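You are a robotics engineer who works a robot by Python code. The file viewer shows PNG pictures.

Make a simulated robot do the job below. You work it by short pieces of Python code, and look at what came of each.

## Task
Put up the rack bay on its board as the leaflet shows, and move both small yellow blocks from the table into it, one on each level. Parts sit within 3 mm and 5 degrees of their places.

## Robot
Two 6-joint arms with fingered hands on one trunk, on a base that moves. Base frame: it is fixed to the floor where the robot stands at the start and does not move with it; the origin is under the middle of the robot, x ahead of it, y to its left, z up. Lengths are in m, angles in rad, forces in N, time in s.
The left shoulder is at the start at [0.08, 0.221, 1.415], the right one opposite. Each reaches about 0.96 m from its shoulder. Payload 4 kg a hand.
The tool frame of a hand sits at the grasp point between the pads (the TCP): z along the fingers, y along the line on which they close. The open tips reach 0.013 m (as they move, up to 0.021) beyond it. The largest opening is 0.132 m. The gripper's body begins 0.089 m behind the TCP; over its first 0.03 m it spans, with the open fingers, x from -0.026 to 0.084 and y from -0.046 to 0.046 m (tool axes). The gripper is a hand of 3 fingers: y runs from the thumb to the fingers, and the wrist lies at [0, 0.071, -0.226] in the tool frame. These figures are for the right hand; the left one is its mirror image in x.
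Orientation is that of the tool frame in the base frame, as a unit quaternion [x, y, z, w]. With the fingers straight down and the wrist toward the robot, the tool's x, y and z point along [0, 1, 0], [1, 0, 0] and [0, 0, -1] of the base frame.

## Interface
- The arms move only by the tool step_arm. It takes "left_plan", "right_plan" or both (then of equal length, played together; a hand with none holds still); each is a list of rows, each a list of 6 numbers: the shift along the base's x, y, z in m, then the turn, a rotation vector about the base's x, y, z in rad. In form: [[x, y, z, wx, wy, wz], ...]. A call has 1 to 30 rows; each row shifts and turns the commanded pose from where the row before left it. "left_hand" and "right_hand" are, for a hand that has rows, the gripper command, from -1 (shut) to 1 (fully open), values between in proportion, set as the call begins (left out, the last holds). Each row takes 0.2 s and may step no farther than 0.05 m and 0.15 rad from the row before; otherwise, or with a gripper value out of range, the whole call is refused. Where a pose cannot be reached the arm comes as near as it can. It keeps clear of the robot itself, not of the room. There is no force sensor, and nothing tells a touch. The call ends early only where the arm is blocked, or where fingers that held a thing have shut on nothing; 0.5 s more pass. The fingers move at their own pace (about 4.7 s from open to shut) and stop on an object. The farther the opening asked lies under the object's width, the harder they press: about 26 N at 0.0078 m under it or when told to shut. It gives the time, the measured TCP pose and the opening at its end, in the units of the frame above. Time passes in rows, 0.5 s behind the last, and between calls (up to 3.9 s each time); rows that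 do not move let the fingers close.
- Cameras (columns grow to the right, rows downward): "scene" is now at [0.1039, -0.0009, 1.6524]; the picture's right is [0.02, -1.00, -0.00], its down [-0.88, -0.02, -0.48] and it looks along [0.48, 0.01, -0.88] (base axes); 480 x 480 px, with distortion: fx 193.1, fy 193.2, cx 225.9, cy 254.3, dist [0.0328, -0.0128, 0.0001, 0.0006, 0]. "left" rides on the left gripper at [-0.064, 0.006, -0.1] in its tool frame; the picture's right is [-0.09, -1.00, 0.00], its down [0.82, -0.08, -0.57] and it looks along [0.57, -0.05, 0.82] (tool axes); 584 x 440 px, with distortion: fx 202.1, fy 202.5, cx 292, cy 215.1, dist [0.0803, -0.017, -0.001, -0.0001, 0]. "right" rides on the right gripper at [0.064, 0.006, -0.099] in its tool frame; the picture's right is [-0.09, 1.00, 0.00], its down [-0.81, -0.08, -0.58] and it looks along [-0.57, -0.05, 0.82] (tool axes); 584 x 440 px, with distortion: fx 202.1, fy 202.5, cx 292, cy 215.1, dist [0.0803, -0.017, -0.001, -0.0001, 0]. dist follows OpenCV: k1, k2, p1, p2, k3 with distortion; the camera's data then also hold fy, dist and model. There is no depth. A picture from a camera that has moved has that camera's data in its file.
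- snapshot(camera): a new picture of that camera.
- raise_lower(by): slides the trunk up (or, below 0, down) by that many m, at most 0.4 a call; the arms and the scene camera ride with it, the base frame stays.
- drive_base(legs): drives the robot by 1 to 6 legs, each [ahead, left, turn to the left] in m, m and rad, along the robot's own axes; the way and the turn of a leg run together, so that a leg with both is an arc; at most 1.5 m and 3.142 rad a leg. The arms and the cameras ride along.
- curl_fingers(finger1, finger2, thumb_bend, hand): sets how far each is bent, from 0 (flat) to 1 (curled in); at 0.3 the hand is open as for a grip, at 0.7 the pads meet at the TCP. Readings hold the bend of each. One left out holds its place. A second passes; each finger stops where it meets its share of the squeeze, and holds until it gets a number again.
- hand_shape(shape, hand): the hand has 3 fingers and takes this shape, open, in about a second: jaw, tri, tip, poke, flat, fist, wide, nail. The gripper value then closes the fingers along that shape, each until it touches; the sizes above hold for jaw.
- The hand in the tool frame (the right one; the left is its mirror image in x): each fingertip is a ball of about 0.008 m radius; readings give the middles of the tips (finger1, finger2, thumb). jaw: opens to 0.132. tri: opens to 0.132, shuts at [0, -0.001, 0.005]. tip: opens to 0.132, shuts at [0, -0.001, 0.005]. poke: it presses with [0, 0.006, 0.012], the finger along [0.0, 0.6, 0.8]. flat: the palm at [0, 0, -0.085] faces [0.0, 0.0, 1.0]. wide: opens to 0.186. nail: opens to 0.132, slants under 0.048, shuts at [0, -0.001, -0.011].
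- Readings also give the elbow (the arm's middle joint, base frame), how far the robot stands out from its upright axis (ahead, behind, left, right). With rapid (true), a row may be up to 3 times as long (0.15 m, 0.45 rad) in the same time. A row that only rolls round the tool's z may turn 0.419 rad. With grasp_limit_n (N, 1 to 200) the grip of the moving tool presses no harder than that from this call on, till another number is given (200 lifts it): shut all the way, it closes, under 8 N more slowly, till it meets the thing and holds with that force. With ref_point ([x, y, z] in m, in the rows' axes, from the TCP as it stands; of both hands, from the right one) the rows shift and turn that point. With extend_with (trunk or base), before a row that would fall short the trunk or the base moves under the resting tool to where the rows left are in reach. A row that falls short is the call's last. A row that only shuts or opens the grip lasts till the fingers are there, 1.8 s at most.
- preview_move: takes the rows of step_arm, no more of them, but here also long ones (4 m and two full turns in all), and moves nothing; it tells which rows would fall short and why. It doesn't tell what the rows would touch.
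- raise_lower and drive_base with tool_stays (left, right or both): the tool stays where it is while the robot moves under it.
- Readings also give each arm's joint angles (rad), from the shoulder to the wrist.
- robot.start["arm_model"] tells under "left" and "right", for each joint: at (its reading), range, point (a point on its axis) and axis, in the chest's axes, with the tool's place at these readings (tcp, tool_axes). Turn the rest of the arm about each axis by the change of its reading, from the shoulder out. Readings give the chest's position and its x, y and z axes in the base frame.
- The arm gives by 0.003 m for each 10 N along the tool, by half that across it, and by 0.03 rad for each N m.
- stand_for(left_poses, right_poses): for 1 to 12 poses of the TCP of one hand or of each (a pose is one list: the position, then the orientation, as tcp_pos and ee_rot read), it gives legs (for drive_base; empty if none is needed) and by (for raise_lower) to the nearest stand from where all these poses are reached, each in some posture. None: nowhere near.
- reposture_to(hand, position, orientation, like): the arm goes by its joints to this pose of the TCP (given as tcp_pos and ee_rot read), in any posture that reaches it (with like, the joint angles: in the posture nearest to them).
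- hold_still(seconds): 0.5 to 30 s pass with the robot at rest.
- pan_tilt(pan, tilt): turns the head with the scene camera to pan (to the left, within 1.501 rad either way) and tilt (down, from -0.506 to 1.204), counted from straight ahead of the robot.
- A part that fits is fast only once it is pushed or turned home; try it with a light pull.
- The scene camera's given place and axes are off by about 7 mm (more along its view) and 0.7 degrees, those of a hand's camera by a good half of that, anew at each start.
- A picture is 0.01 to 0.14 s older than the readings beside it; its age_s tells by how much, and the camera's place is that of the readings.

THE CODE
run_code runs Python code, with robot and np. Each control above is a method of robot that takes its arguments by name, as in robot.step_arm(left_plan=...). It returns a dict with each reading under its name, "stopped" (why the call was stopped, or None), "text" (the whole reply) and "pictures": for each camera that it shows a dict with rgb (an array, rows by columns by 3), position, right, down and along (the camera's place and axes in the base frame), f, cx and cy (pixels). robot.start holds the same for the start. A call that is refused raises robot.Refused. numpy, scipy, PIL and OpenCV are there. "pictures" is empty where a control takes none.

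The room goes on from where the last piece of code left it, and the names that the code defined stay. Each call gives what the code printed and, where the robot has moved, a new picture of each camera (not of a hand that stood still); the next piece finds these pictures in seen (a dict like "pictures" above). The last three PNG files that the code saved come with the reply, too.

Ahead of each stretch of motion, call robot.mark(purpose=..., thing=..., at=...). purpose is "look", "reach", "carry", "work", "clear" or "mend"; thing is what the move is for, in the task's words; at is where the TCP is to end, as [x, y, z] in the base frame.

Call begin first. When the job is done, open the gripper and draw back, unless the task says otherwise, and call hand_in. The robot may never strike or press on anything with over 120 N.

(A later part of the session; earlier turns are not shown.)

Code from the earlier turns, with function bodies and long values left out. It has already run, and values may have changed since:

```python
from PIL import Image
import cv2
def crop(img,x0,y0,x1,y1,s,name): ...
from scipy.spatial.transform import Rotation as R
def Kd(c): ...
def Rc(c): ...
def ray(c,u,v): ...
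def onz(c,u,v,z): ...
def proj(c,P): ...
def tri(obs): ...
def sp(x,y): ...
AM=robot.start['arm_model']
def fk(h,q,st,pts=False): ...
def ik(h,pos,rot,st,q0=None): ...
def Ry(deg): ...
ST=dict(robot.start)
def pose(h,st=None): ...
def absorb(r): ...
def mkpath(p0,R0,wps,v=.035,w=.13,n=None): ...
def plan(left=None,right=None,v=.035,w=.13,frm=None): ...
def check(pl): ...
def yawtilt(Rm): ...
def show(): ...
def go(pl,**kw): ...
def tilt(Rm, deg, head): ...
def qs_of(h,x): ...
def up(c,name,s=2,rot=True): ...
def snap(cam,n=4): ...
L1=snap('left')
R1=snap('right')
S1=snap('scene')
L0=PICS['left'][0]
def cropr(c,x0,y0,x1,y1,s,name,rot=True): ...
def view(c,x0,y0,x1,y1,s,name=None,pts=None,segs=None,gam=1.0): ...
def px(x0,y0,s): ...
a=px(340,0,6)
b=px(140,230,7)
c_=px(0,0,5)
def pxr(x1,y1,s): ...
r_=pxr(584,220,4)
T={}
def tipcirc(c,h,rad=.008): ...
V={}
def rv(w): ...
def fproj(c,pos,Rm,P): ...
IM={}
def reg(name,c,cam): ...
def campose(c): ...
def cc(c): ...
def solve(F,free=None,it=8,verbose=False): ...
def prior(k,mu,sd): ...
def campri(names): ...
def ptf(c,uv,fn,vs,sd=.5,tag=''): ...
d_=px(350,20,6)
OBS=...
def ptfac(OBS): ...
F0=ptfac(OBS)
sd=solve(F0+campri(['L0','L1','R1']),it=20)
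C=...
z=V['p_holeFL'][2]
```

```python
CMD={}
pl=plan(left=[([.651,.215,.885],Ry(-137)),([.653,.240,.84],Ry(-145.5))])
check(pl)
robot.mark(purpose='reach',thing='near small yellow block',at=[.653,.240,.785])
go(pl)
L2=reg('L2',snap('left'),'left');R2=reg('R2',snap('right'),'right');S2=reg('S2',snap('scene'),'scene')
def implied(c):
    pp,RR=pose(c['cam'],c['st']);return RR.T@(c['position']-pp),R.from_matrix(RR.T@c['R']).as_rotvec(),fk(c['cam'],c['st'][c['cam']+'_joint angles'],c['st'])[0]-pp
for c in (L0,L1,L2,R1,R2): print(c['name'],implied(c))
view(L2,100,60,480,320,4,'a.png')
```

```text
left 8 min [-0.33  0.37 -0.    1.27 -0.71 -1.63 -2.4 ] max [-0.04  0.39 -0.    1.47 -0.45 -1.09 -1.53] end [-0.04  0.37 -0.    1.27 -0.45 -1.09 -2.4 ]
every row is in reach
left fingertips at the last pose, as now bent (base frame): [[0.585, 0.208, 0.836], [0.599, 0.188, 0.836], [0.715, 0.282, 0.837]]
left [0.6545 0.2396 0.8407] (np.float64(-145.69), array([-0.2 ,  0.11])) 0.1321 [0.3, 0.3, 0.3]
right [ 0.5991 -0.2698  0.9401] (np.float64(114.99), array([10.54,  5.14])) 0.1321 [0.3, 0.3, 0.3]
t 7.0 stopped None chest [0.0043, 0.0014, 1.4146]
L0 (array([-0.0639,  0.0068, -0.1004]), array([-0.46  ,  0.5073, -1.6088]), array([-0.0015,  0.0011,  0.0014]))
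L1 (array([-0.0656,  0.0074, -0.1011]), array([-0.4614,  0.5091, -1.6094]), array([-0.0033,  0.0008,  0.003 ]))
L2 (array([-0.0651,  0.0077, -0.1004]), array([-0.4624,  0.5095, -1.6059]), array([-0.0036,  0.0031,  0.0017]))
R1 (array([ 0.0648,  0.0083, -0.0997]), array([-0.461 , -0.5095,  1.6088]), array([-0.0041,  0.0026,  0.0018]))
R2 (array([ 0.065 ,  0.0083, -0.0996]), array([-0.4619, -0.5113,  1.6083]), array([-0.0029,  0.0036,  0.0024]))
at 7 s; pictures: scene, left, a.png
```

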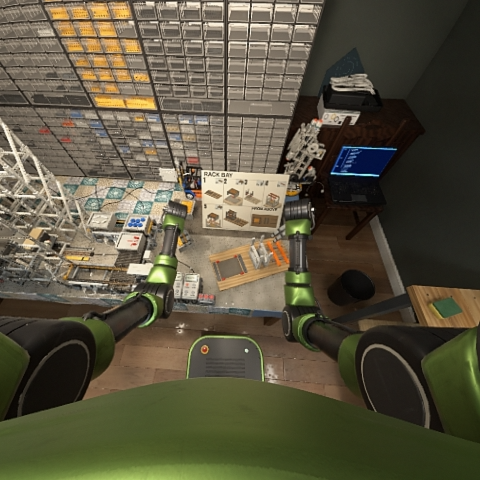

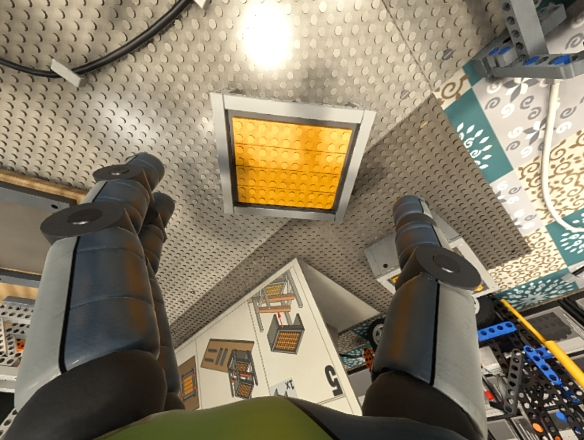

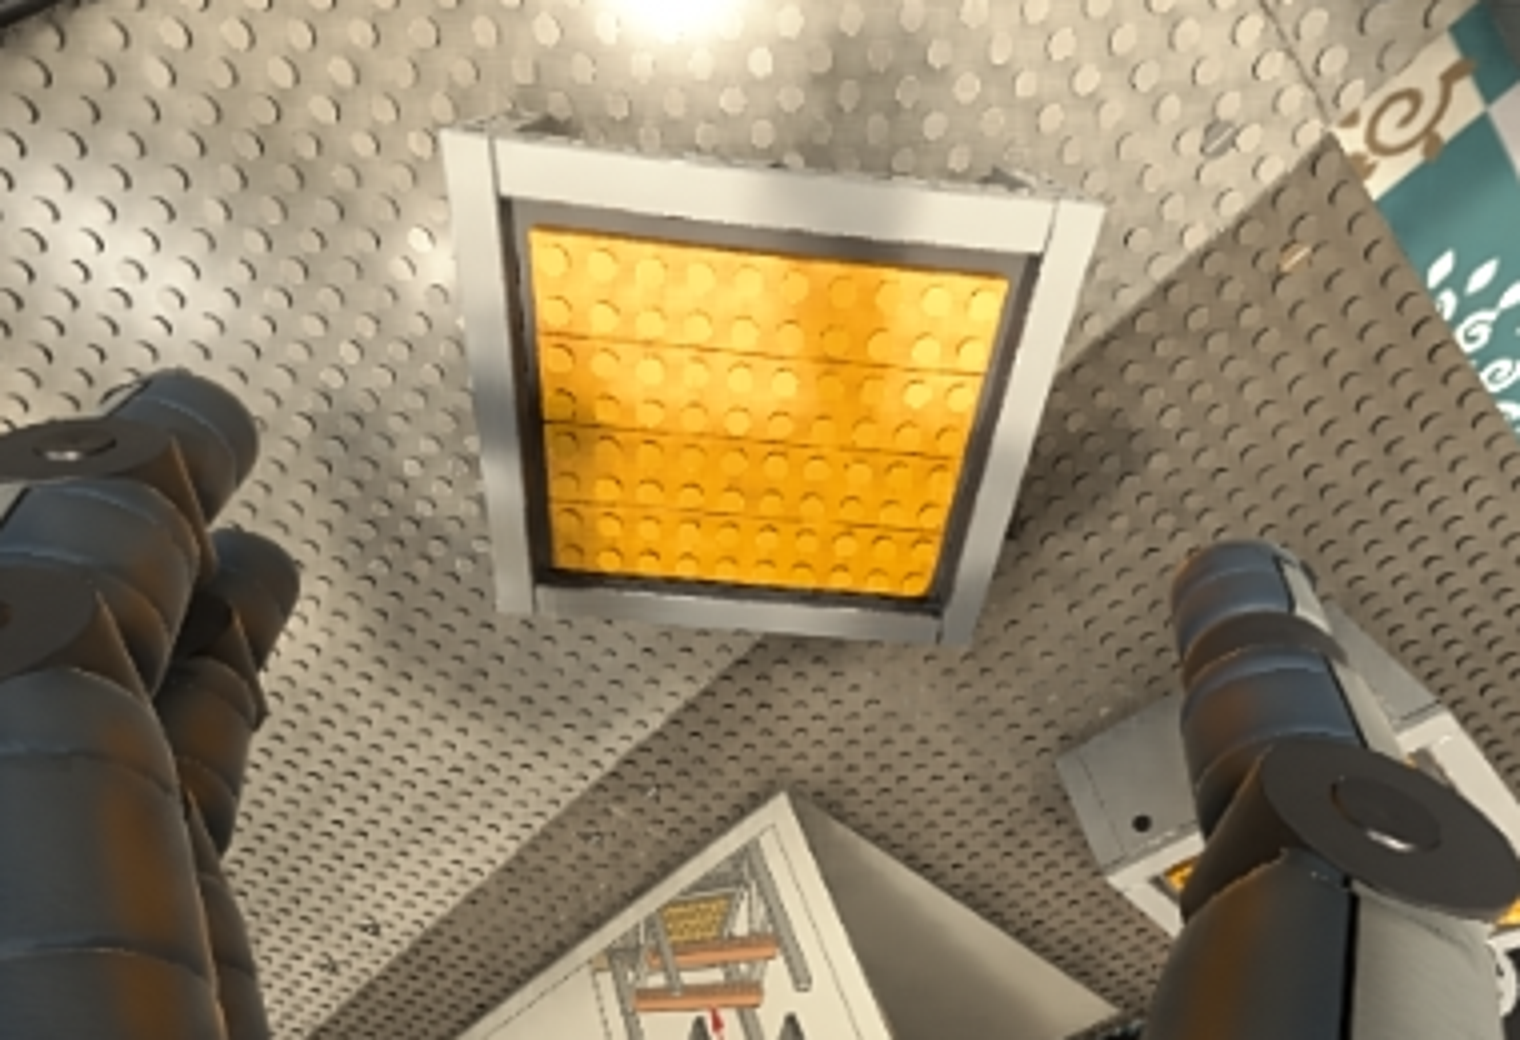

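```python
def rz(t): return np.array([[np.cos(t),-np.sin(t),0],[np.sin(t),np.cos(t),0],[0,0,1]])
def W(k,P): return V[k][:3]+np.array(P,float)@rz(V[k][3]).T
V['B1']=np.array([.653,.24,.75,np.radians(-55.5)]);V['bd']=np.array([.043,.052,.046])
def bcorner(k,s): return lambda:W(k,V['bd']*np.array(s))
e_=px(100,60,4)
FB=[ptf(c,uv,bcorner('B1',s),['B1','bd'],tag=str(s)) for c,uv,s in [(L2,e_(441,129),(-1,-1,1)),(L2,e_(1104,208),(-1,1,1)),(L2,e_(499,610),(1,-1,1)),(L2,e_(970,644),(1,1,1)),
 (L1,a(133,545),(1,-1,1)),(L1,a(402,980),(1,1,1)),(L1,a(1032,635),(-1,1,1)),(L1,a(86,447),(1,-1,0)),
 (L0,b(513,378),(1,-1,1)),(L0,b(912,706),(-1,-1,1)),(L0,b(368,888),(-1,1,1)),(L0,b(615,100),(1,-1,0)),(L0,b(937,420),(-1,-1,0))]]
for k in('t1','t2','b1'): OBS.pop(k,None)
OBS['i3'].append((L2,*e_(498,196)));OBS['i2'].append((L2,*e_(1044,253)));OBS['i1'].append((L2,*e_(534,582)))
f_=px(340,170,8)
OBS['Ahole']=[(L2,*e_(1142,824)),(L1,*f_(305,312)),(L0,9.3,299.3)]
OBS['At']=[(L2,*e_(1107,879)),(L1,*f_(231,349))]
OBS['leafBL']=[(L2,*e_(786,791)),(L1,323,170.3),(L0,76,205.5)]
F0=ptfac(OBS)
sd=solve(F0+FB+campri(['L0','L1','R1','L2']),it=20)
for k in sd: print(k,V[k],sd[k])
def res(F): print('; '.join(f['tag']+str((f['f']()*.5).round(1)) for f in F))
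res(F0+FB);print(np.degrees(V['B1'][3]))
def mosaic(ims,name):
    w=sum(i.width for i in ims);h=max(i.height for i in ims);o=Image.new('RGB',(w,h));x=0
    for i in ims:o.paste(i,(x,0));x+=i.width
    o.save(name)
mosaic([view(L2,30,150,150,250,6,gam=.6),view(L2,400,220,500,320,6,gam=.6)],'a.png')
mosaic([view(R2,420,150,540,250,6,gam=.6),view(R2,80,220,180,320,6,gam=.6)],'b.png')
view(L2,170,250,350,410,7).rotate(180).save('c.png')
```

```text
B1 [ 0.6537  0.2414  0.7493 -0.9752] [0.0007 0.0011 0.0029 0.004 ]
bd [0.0436 0.0517 0.0462] [0.0003 0.0004 0.0007]
m_left [0.0038 0.0025 0.0021 0.0001 0.0042 0.0029] [0.0008 0.0016 0.0018 0.0023 0.0029 0.0029]
m_right [-0.0001 -0.0018 -0.0007  0.0029 -0.0007 -0.0037] [0.0027 0.0021 0.0024 0.0043 0.0038 0.0037]
n_L0 [-0.0002 -0.     -0.     -0.0007  0.0016  0.0004] [0.0008 0.0008 0.0007 0.0018 0.0019 0.0017]
n_L1 [ 0.0004  0.     -0.0003 -0.0001 -0.001  -0.0013] [0.0006 0.0007 0.0007 0.0018 0.0018 0.0016]
n_L2 [-0.0001  0.      0.0003  0.      0.0007  0.001 ] [0.0007 0.0008 0.0006 0.0019 0.0019 0.0017]
n_R1 [-0.0001 -0.     -0.0001 -0.0006  0.0003  0.0003] [0.0008 0.0008 0.0008 0.0019 0.002  0.0019]
p_Ahole [0.8098 0.219  0.7861] [0.0017 0.0012 0.0028]
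p_At [0.8101 0.2033 0.7945] [0.002  0.0012 0.0029]
p_FL [0.5683 0.0953 0.7622] [0.0008 0.0015 0.003 ]
p_FR [ 0.6973 -0.2785  0.7624] [0.002  0.0027 0.0033]
p_beam1 [ 0.649  -0.2195  0.7806] [0.0016 0.0022 0.003 ]
p_beam2 [ 0.663  -0.2603  0.78  ] [0.0018 0.0025 0.0031]
p_h1 [0.6258 0.1885 0.7866] [0.0007 0.001  0.0027]
p_h2 [0.5947 0.2351 0.7861] [0.0008 0.0012 0.0027]
p_holeFL [0.517  0.065  0.7703] [0.0011 0.0013 0.0027]
p_i1 [0.6377 0.1868 0.7958] [0.0007 0.0008 0.0026]
p_i2 [0.6699 0.2962 0.795 ] [0.0009 0.0014 0.0027]
p_i3 [0.5971 0.2466 0.7955] [0.0008 0.0011 0.0026]
p_leafBL [0.7491 0.1394 0.7529] [0.0013 0.0008 0.003 ]
p_sFL [0.53   0.0619 0.769 ] [0.001  0.0013 0.0028]
L1 h1[-0.   0.1]; L0 h1[0.1 0.1]; R1 h1[-0.1 -0.1]; L1 h2[0.  0.1]; L0 h2[ 0.1 -0. ]; L1 i3[-0.5  0. ]; L0 i3[0.4 0.6]; L2 i3[ 0.2 -0.3]; L1 i1[ 0.3 -0.7]; L0 i1[-0.2 -0.2]; L2 i1[0.1 0.6]; L1 i2[0.4 0.3]; L0 i2[-0.2 -0.4]; L2 i2[-0.3 -0. ]; L1 FR[-0.  -0.1]; R1 FR[-0.   0.1]; L0 FL[0. 0.]; R1 FL[-0.1  0. ]; L0 holeFL[0.1 0.1]; R1 holeFL[-0.1  0. ]; L0 sFL[-0.2 -0.1]; R1 sFL[ 0.3 -0.1]; L1 beam1[0.  0.1]; R1 beam1[ 0.  -0.1]; L1 beam2[-0.  -0.1]; R1 beam2[-0.   0.1]; L2 Ahole[-0.1  0. ]; L1 Ahole[0.4 0.1]; L0 Ahole[-0.  -0.1]; L2 At[-0.2 -0.3]; L1 At[0.1 0.7]; L2 leafBL[ 0.2 -0.1]; L1 leafBL[-0.5 -0. ]; L0 leafBL[0.  0.2]; L2 (-1, -1, 1)[-0.3  0.3]; L2 (-1, 1, 1)[ 0.3 -0.5]; L2 (1, -1, 1)[ 0.2 -0. ]; L2 (1, 1, 1)[-0.1  0.6]; L1 (1, -1, 1)[0.6 0.5]; L1 (1, 1, 1)[ 0. -0.]; L1 (-1, 1, 1)[-0.6 -0.1]; L1 (1, -1, 0)[-0.  -1.1]; L0 (1, -1, 1)[-0.3 -0. ]; L0 (-1, -1, 1)[0.3 0.3]; L0 (-1, 1, 1)[ 0.1 -0.8]; L0 (1, -1, 0)[ 0.1 -0.1]; L0 (-1, -1, 0)[0.  0.5]
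-55.87208351285897
at 7 s; pictures: a.png, b.png, c.png
```

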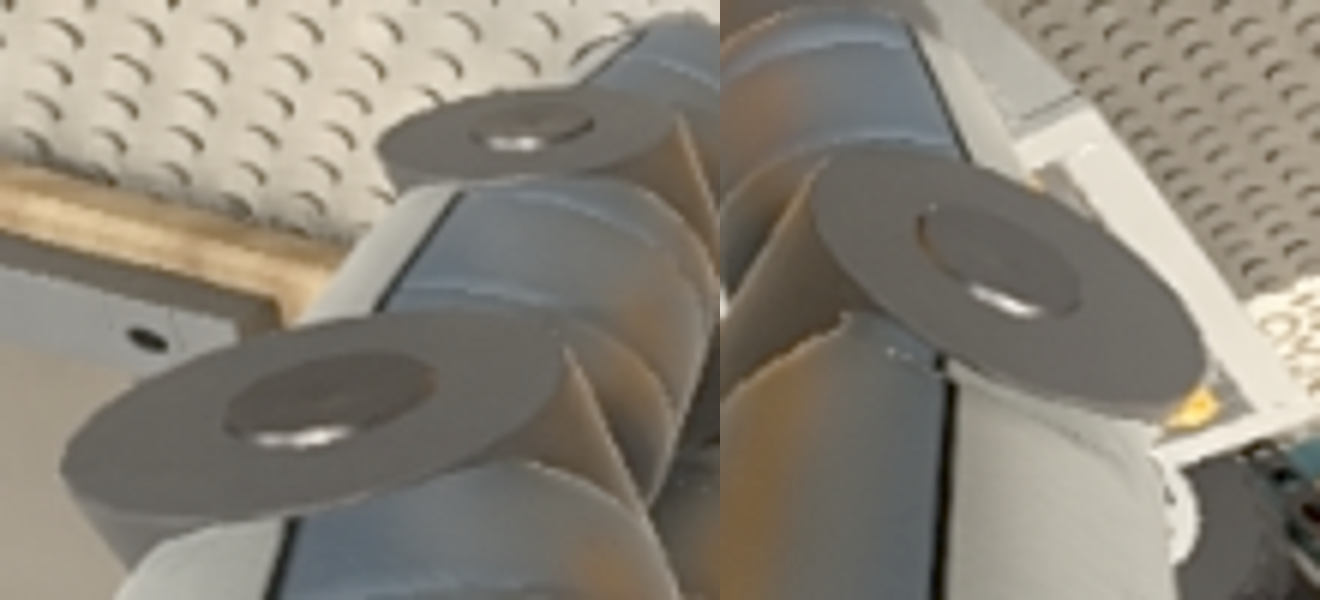

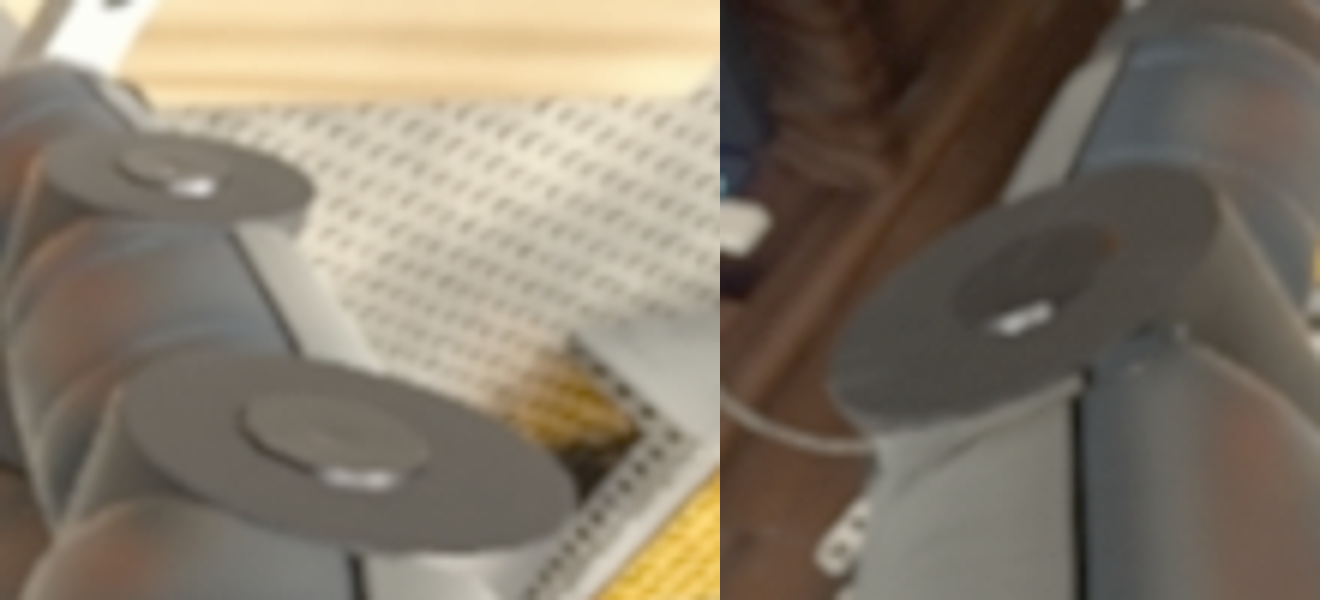

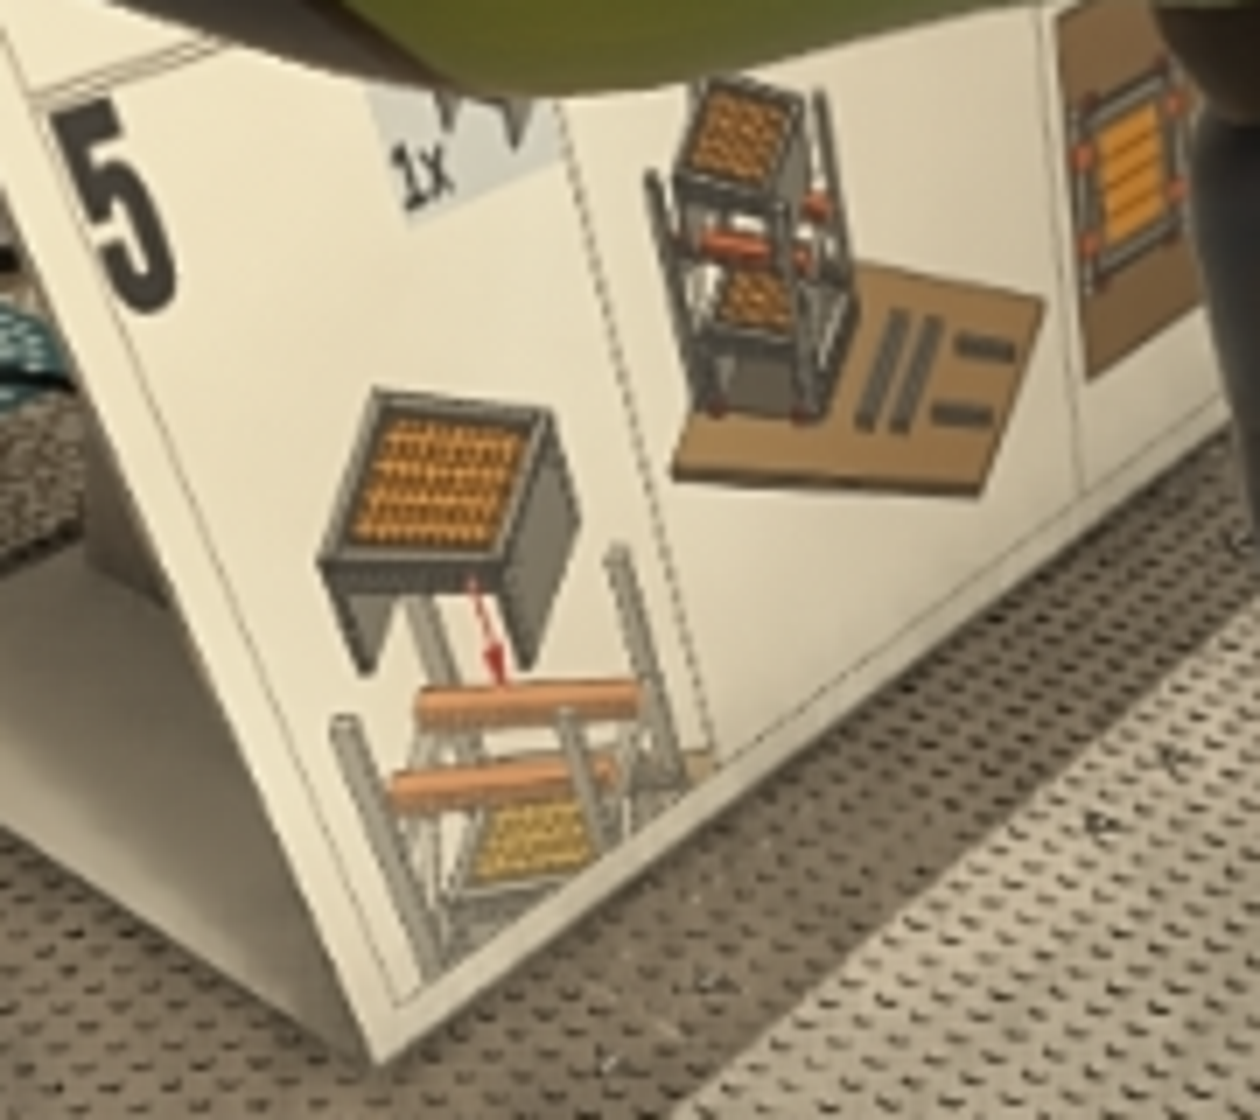

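```python
gv=lambda w:2*w/.132-1
go(plan(left=[([.6537,.2414,.786],Ry(-145.9))],v=.02),left_hand=gv(.120))
r=absorb(robot.step_arm(left_plan=[[0]*6],left_hand=-1,grasp_limit_n=15));show();print(r['text'])
L3=reg('L3',snap('left'),'left');print(implied(L3))
view(L3,100,100,480,360,4,'a.png')
```

```text
left [0.6518 0.2415 0.7856] (np.float64(-145.69), array([-0.05,  0.15])) 0.1207 [0.34, 0.34, 0.33]
right [ 0.5992 -0.2698  0.9402] (np.float64(114.99), array([10.65,  5.16])) 0.1321 [0.3, 0.3, 0.3]
t 8.3 stopped None chest [0.0043, 0.0013, 1.4146]
left [0.6518 0.2413 0.7855] (np.float64(-145.69), array([-0.05,  0.15])) 0.1009 [0.4, 0.4, 0.4]
right [ 0.5993 -0.2698  0.9401] (np.float64(114.99), array([10.54,  5.14])) 0.1321 [0.3, 0.3, 0.3]
t 9.9 stopped None chest [0.0044, 0.0013, 1.4146]
time_s: 9.9
left_tcp_pos: [0.6518, 0.2413, 0.7855]
left_ee_rot: [0.884, -0.467, -0.001, -0.001]
left_gripper_width: 0.1009
left_shape: jaw
left_bend: [0.4, 0.4, 0.4]
left_fingertips: [[-0.0121, 0.0577, 0.0063], [0.0118, 0.0581, 0.0062], [0.0002, -0.0581, 0.0043]]
left_joint angles: [-0.04, 0.38, 0.0, 1.105, -0.496, -0.951, -2.321]
left_elbow: [0.2531, 0.2142, 1.0782]
right_tcp_pos: [0.5993, -0.2698, 0.9401]
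right_ee_rot: [-0.215, 0.971, 0.024, 0.1]
right_gripper_width: 0.1321
right_shape: jaw
right_bend: [0.3, 0.3, 0.3]
right_fingertips: [[0.012, 0.0734, 0.0047], [-0.0123, 0.0739, 0.0044], [-0.0003, -0.0743, 0.0045]]
right_joint angles: [0.009, 0.213, 0.0, 1.782, -0.539, -1.496, -2.037]
right_elbow: [0.1971, -0.2205, 1.0558]
left joints allow a turn about the tool's z of: [0.349, -1.222]
trunk travel left (down, up): [-0.667, 0.173]
robot x, y, heading: [0.0013, 0.0038, -0.0]
stands out: [0.722, 0.29, 0.316, 0.35]
chest position: [0.0044, 0.0013, 1.4146]
chest axes: [[1.0, 0.0, -0.0028], [0.0, 1.0, 0.0], [0.0028, 0.0, 1.0]]
head pan, tilt: [0.024, 1.072]
(array([-0.0642,  0.0072, -0.1006]), array([-0.4611,  0.5077, -1.6075]), array([-0.0012,  0.0026,  0.0025]))
at 10 s; pictures: scene, left, a.png
```

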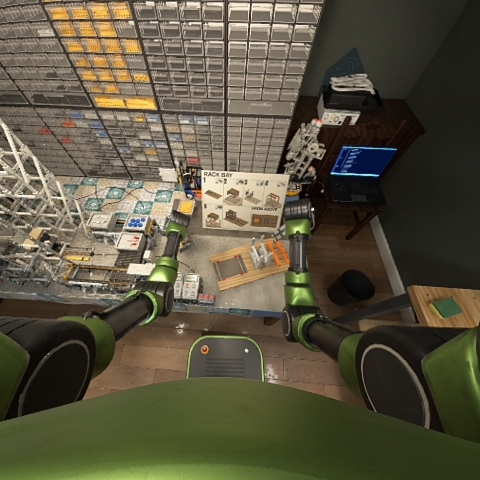

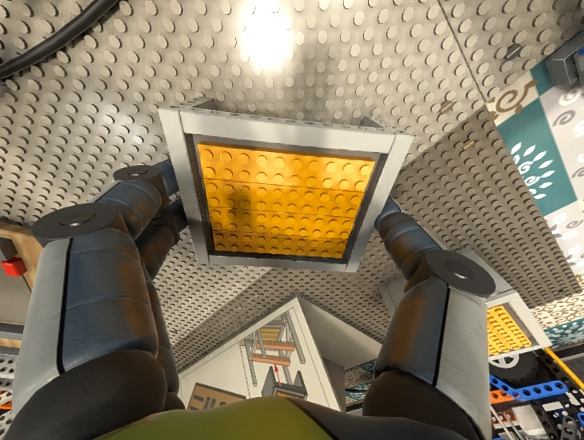

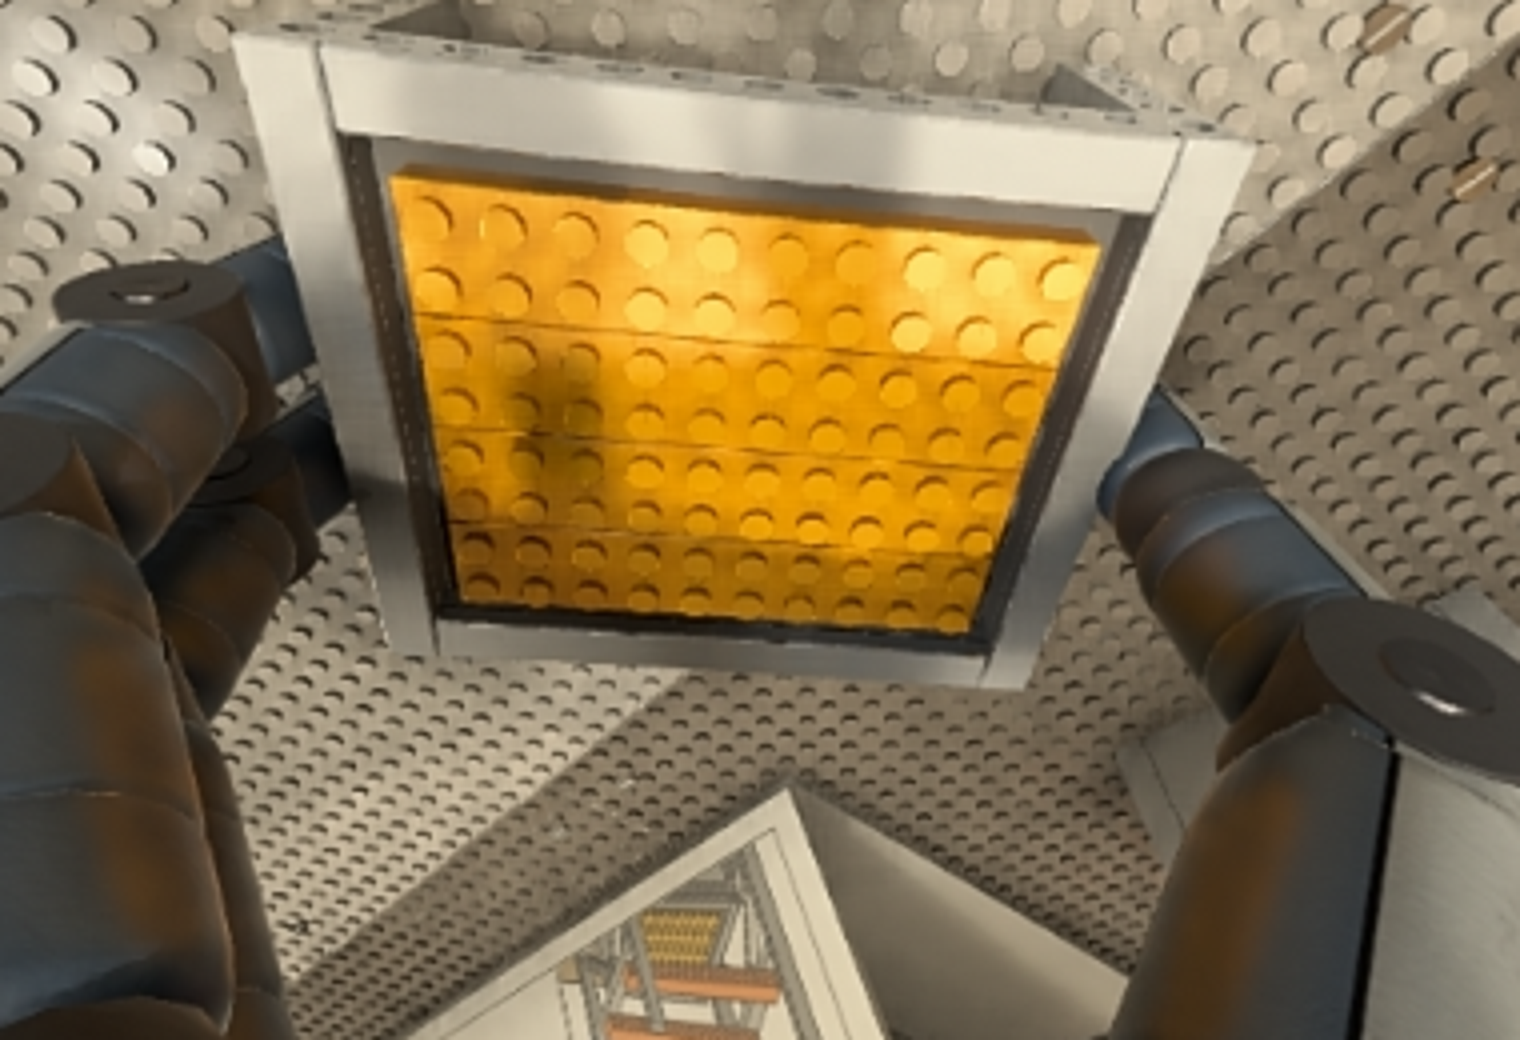

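```python
for z in (.84,.85,.86): print(z,[onz(cc(R1),*r_(*x),z) for x in [(572,282),(431,514),(770,277),(675,505)]])
print(onz(cc(L1),*c_(294,352),.763))
pl=plan(left=[([.652,.238,.82],Ry(-144)),([.60,.12,.845],Ry(-112)),([.515,.005,.84],Ry(-77)),([.501,-.013,.82],Ry(-71))])
check(pl)
robot.mark(purpose='carry',thing='small yellow block for the lower level',at=[.501,-.013,.799])
go(pl)
L4=reg('L4',snap('left'),'left');R4=reg('R4',snap('right'),'right');print(implied(L4),implied(R4))
view(L4,80,40,500,330,4,'a.png');view(R4,400,0,584,200,6,'b.png')
```

```text
0.84 [array([ 0.5669, -0.1257,  0.84  ]), array([ 0.5216, -0.1418,  0.84  ]), array([ 0.5823, -0.1697,  0.84  ]), array([ 0.5369, -0.1856,  0.84  ])]
0.85 [array([ 0.5642, -0.1352,  0.85  ]), array([ 0.5214, -0.1504,  0.85  ]), array([ 0.5788, -0.1768,  0.85  ]), array([ 0.5359, -0.1918,  0.85  ])]
0.86 [array([ 0.5616, -0.1446,  0.86  ]), array([ 0.5212, -0.159 ,  0.86  ]), array([ 0.5753, -0.1839,  0.86  ]), array([ 0.5348, -0.198 ,  0.86  ])]
[ 0.589  -0.1086  0.763 ]
left 12 min [-0.6   0.38 -0.    1.09 -0.7  -2.09 -2.33] max [-0.04  0.45  0.    1.27 -0.46 -0.95 -0.76] end [-0.6   0.45  0.    1.09 -0.46 -2.09 -0.76]
left hand would fall short: row 10, 11 (row 10: joint 5 at its end (1 is at the shoulder); short by 0.007 m and 0.035 rad; the last pose is in reach with the trunk moved by 0.05 m; with extend_with the robot looks for a place from which the rows are in reach)
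left fingertips at the last pose, as now bent (base frame): [[0.509, -0.072, 0.815], [0.532, -0.064, 0.815], [0.483, 0.042, 0.817]]
left [0.5308 0.0253 0.841 ] (np.float64(-83.35), array([0.11, 0.12])) 0.1005 [0.4, 0.4, 0.4]
right [ 0.5994 -0.2704  0.9398] (np.float64(114.99), array([10.54,  5.14])) 0.1321 [0.3, 0.3, 0.3]
t 12.5 stopped None chest [0.005, -0.0012, 1.4151]
(array([-0.0646,  0.0066, -0.1002]), array([-0.4632,  0.5079, -1.6056]), array([-0.0018,  0.0005,  0.0024])) (array([ 0.065 ,  0.0083, -0.0996]), array([-0.4623, -0.5108,  1.6086]), array([-0.0028,  0.0019,  0.0021]))
at 13 s; pictures: scene, left, a.png, b.png
```

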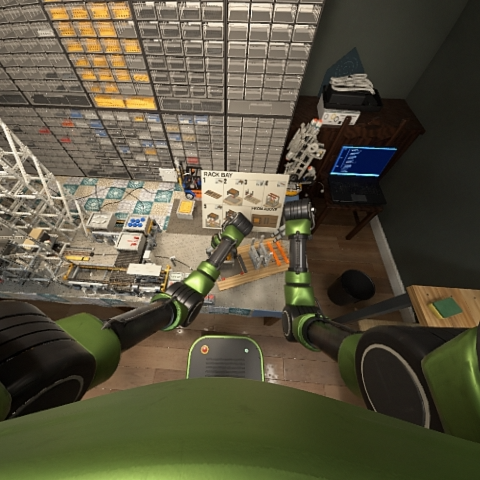

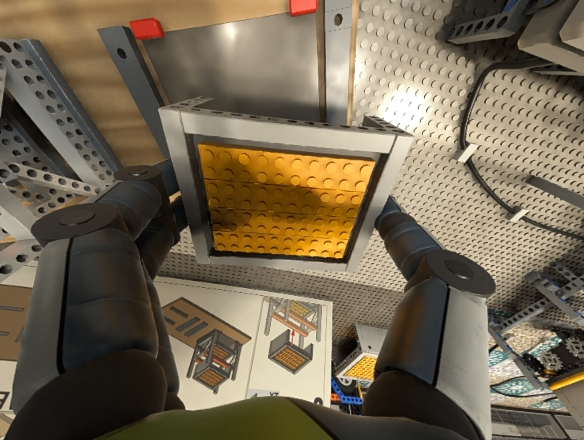

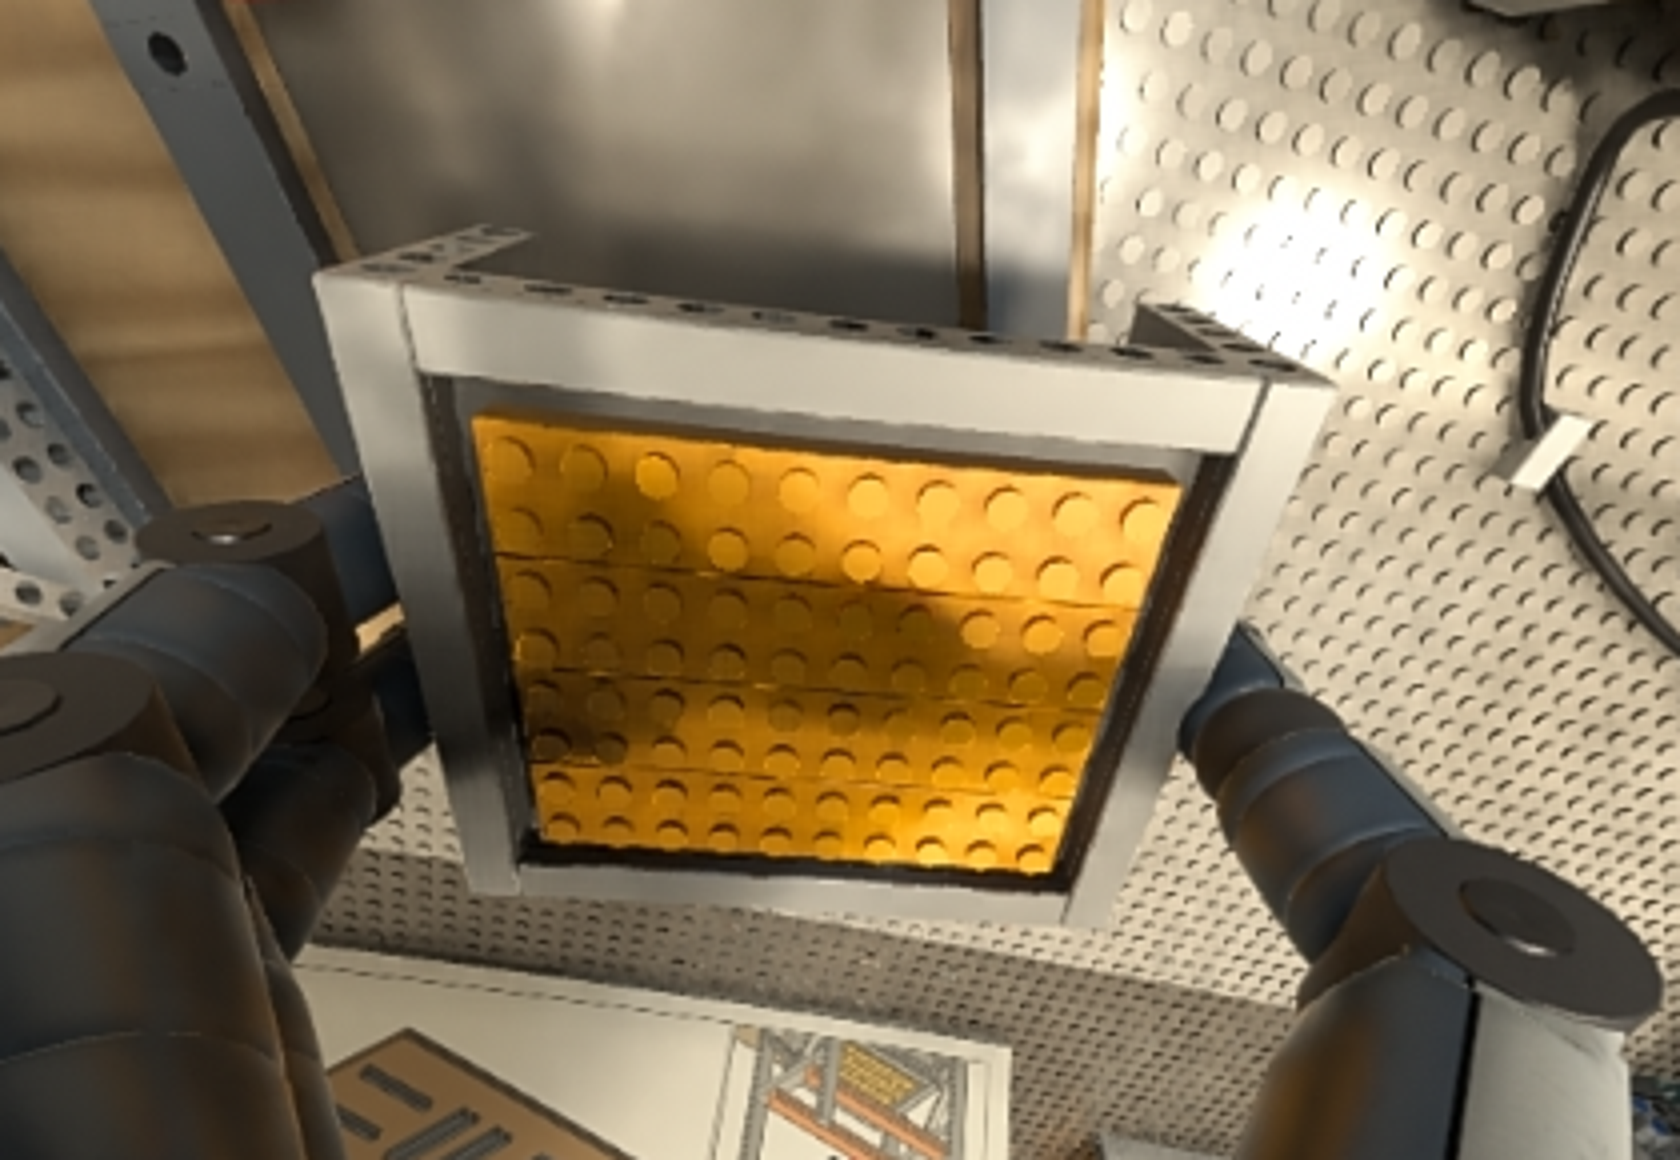

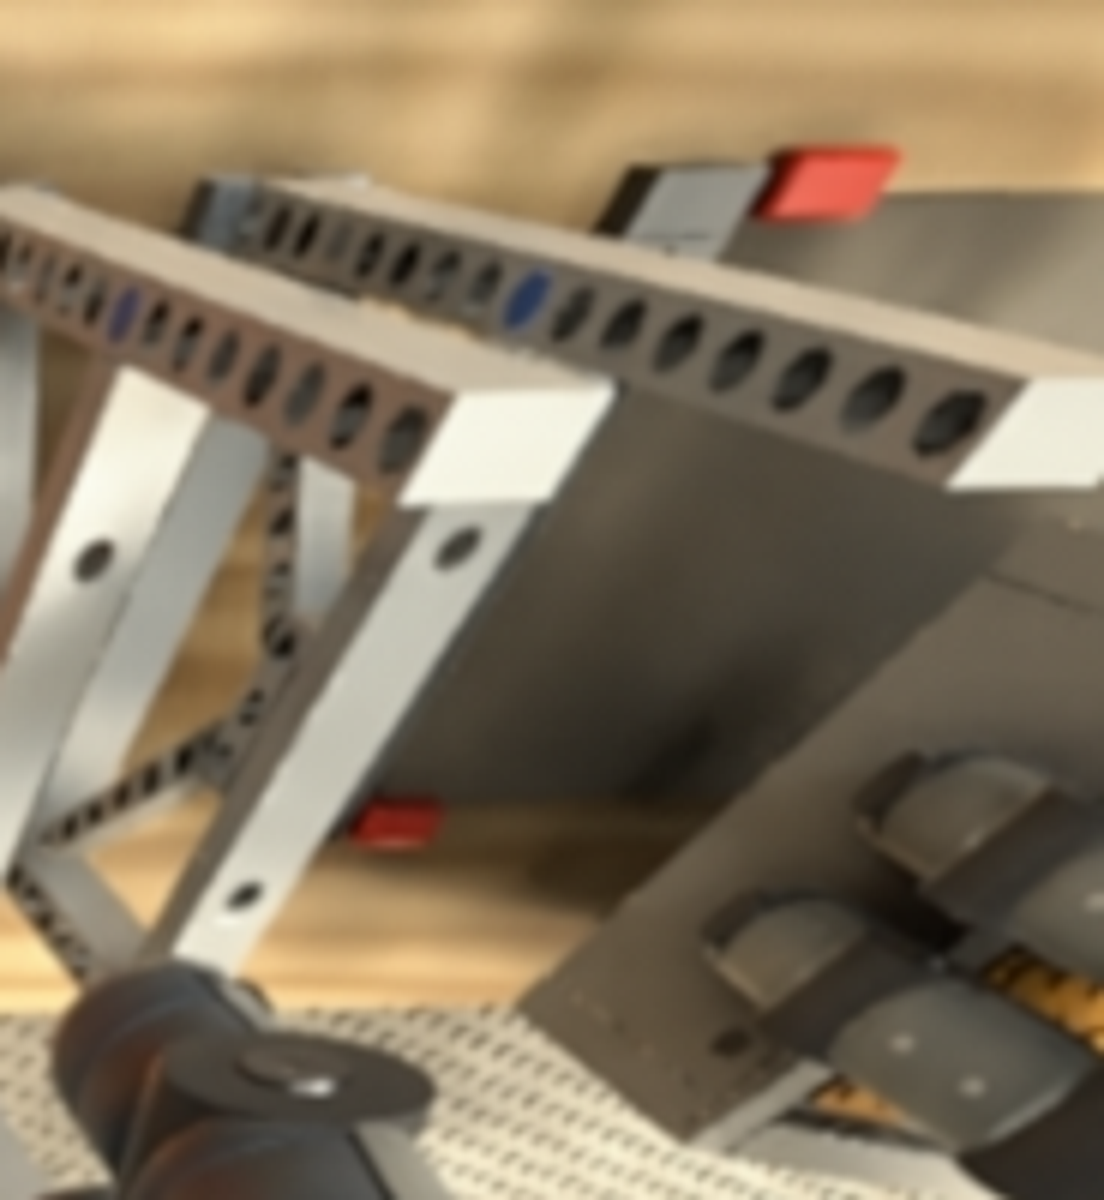

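```python
print(ST['text'][:600])
def ikb(h,pos,rot,dz):
    st=dict(ST);st['chest position']=[.0045,0,1.4146+dz];best=None
    lo,hi=np.array(AM[h]['range']).T
    for q0 in ([0,.4,0,1.2,-.6,-1.6,-1.6],[0,.4,0,1.2,.6,-1.6,1.6]):
        q,e=ik(h,np.array(pos),rot,st,q0);q[6]=(q[6]+np.pi)%(2*np.pi)-np.pi
        m=np.delete(np.minimum(q-lo,hi-q),2).min()-e*100
        if best is None or m>best[0]: best=(m,q)
    return best
K=[('left',(.501,-.013,.80),-71),('left',(.501,-.013,.86),-71),('left',(.501,-.013,.95),-71),('left',(.501,-.013,.95),109),('left',(.87,.235,.786),-12),('left',(.87,.235,.786),168),
('right',(.545,-.13,.85),109),('right',(.48,.052,.85),109),('right',(.48,.052,.92),109),('right',(.585,-.24,.785),109),('right',(.48,-.02,.855),199),('right',(.525,-.005,.855),199),('right',(.48,-.02,.855),19),('right',(.48,-.02,.94),19),
('left',(.595,-.28,.785),-71),('left',(.595,-.28,.94),-90),('left',(.48,-.02,.855),-161)]
for h,pp,y in K:
    print(h,pp,y,[round(ikb(h,pp,Ry(y),dz)[0],2) for dz in(-.15,-.05,0,.05,.1,.16)],ikb(h,pp,Ry(y),.05)[1].round(2))
```

```text
time_s: 12.5
left_tcp_pos: [0.5308, 0.0253, 0.841]
left_ee_rot: [0.998, 0.058, 0.001, -0.001]
left_gripper_width: 0.1005
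left_shape: jaw
left_bend: [0.4, 0.4, 0.4]
left_fingertips: [[-0.0121, 0.0577, 0.0063], [0.0118, 0.0581, 0.0062], [0.0002, -0.0581, 0.0043]]
left_joint angles: [-0.529, 0.408, 0.0, 1.223, -0.609, -2.014, -1.084]
left_elbow: [0.2386, 0.1251, 1.0869]
left hand out of reach, approached as far as the arm can: row 10 (row 10: joint 5 at its end (1 is at the shoulder); short by 0.007 m and 0.035 rad)
right_tcp_pos: [0.5994, -0.2704, 0.9398]
right_ee_rot: [-0.215, 0.971, 0.024, 0.1
left (0.501, -0.013, 0.8) -71 [np.float64(-0.4), np.float64(-0.16), np.float64(-0.02), np.float64(0.15), np.float64(-0.28), np.float64(-3.77)] [-0.6   0.52 -0.    0.76 -0.41 -1.85 -0.64]
left (0.501, -0.013, 0.86) -71 [np.float64(-0.52), np.float64(-0.31), np.float64(-0.19), np.float64(-0.05), np.float64(0.11), np.float64(-0.28)] [-0.6   0.45 -0.    1.06 -0.45 -2.06 -0.74]
left (0.501, -0.013, 0.95) -71 [np.float64(-0.66), np.float64(-0.5), np.float64(-0.4), np.float64(-0.29), np.float64(-0.16), np.float64(0.01)] [-0.6   0.44 -0.    1.34 -0.54 -2.3  -0.9 ]
left (0.501, -0.013, 0.95) 109 [np.float64(0.11), np.float64(0.35), np.float64(0.47), np.float64(0.59), np.float64(0.72), np.float64(0.82)] [-0.4   0.16 -0.    1.74  0.5  -1.41  2.35]
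left (0.87, 0.235, 0.786) -12 [np.float64(-13.59), np.float64(-16.39), np.float64(-18.13), np.float64(-20.1), np.float64(-22.29), np.float64(-25.2)] [-0.    0.95 -0.    0.21 -0.13 -1.48 -0.17]
left (0.87, 0.235, 0.786) 168 [np.float64(-3.5), np.float64(-7.03), np.float64(-9.23), np.float64(-11.7), np.float64(-14.41), np.float64(-17.97)] [ 0.03  0.88 -0.    0.21  0.5  -0.29  2.47]
right (0.545, -0.13, 0.85) 109 [np.float64(0.01), np.float64(0.2), np.float64(0.31), np.float64(0.42), np.float64(0.54), np.float64(0.71)] [-0.34  0.24 -0.    1.34 -0.7  -1.58 -1.57]
right (0.48, 0.052, 0.85) 109 [np.float64(-0.2), np.float64(-0.01), np.float64(0.09), np.float64(0.21), np.float64(0.35), np.float64(0.51)] [-0.73  0.35  0.    1.18 -0.65 -1.79 -1.23]
right (0.48, 0.052, 0.92) 109 [np.float64(-0.31), np.float64(-0.15), np.float64(-0.05), np.float64(0.05), np.float64(0.16), np.float64(0.32)] [-0.73  0.35 -0.    1.4  -0.69 -1.96 -1.37]
right (0.585, -0.24, 0.785) 109 [np.float64(0.29), np.float64(0.51), np.float64(0.63), np.float64(0.76), np.float64(0.67), np.float64(-1.84)] [-0.09  0.33  0.    1.01 -0.72 -1.25 -1.61]
right (0.48, -0.02, 0.855) 199 [np.float64(-0.02), np.float64(0.01), np.float64(0.03), np.float64(0.05), np.float64(0.07), np.float64(0.11)] [-0.49 -0.01  0.    1.67 -0.12 -0.97 -2.95]
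right (0.525, -0.005, 0.855) 199 [np.float64(-0.03), np.float64(-0.0), np.float64(0.01), np.float64(0.03), np.float64(0.05), np.float64(0.09)] [-0.47  0.11  0.    1.52 -0.11 -0.94 -2.97]
right (0.48, -0.02, 0.855) 19 [np.float64(-0.77), np.float64(-0.51), np.float64(-0.37), np.float64(-0.22), np.float64(-0.05), np.float64(0.26)] [-0.44  0.39 -0.    1.15  0.09 -2.22  0.14]
right (0.48, -0.02, 0.94) 19 [np.float64(-0.96), np.float64(-0.73), np.float64(-0.6), np.float64(-0.47), np.float64(-0.32), np.float64(-0.14)] [-0.44  0.38 -0.    1.4   0.12 -2.47  0.18]
left (0.595, -0.28, 0.785) -71 [np.float64(-7.93), np.float64(-10.88), np.float64(-12.72), np.float64(-14.79), np.float64(-17.09), np.float64(-20.14)] [-0.81  0.92 -0.    0.21 -0.27 -1.5  -0.35]
left (0.595, -0.28, 0.94) -90 [np.float64(-4.38), np.float64(-5.74), np.float64(-6.86), np.float64(-8.22), np.float64(-9.83), np.float64(-12.08)] [-0.84  1.09 -0.    0.21 -0.45 -1.67 -0.69]
left (0.48, -0.02, 0.855) -161 [np.float64(0.26), np.float64(0.5), np.float64(0.62), np.float64(0.74), np.float64(0.86), np.float64(1.02)] [-0.67  0.12 -0.    1.51 -0.6  -1.27 -2.06]
at 13 s; pictures: none, as the robot has not moved
```

```python
mosaic([view(L4,90,0,180,80,8,gam=.7),view(L4,280,0,370,80,8,gam=.7)],'a.png')
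view(L4,0,20,130,290,4,'b.png',gam=.7)
view(R1,440,10,584,160,8,'c.png')
```

```text
at 13 s; pictures: a.png, b.png, c.png
```

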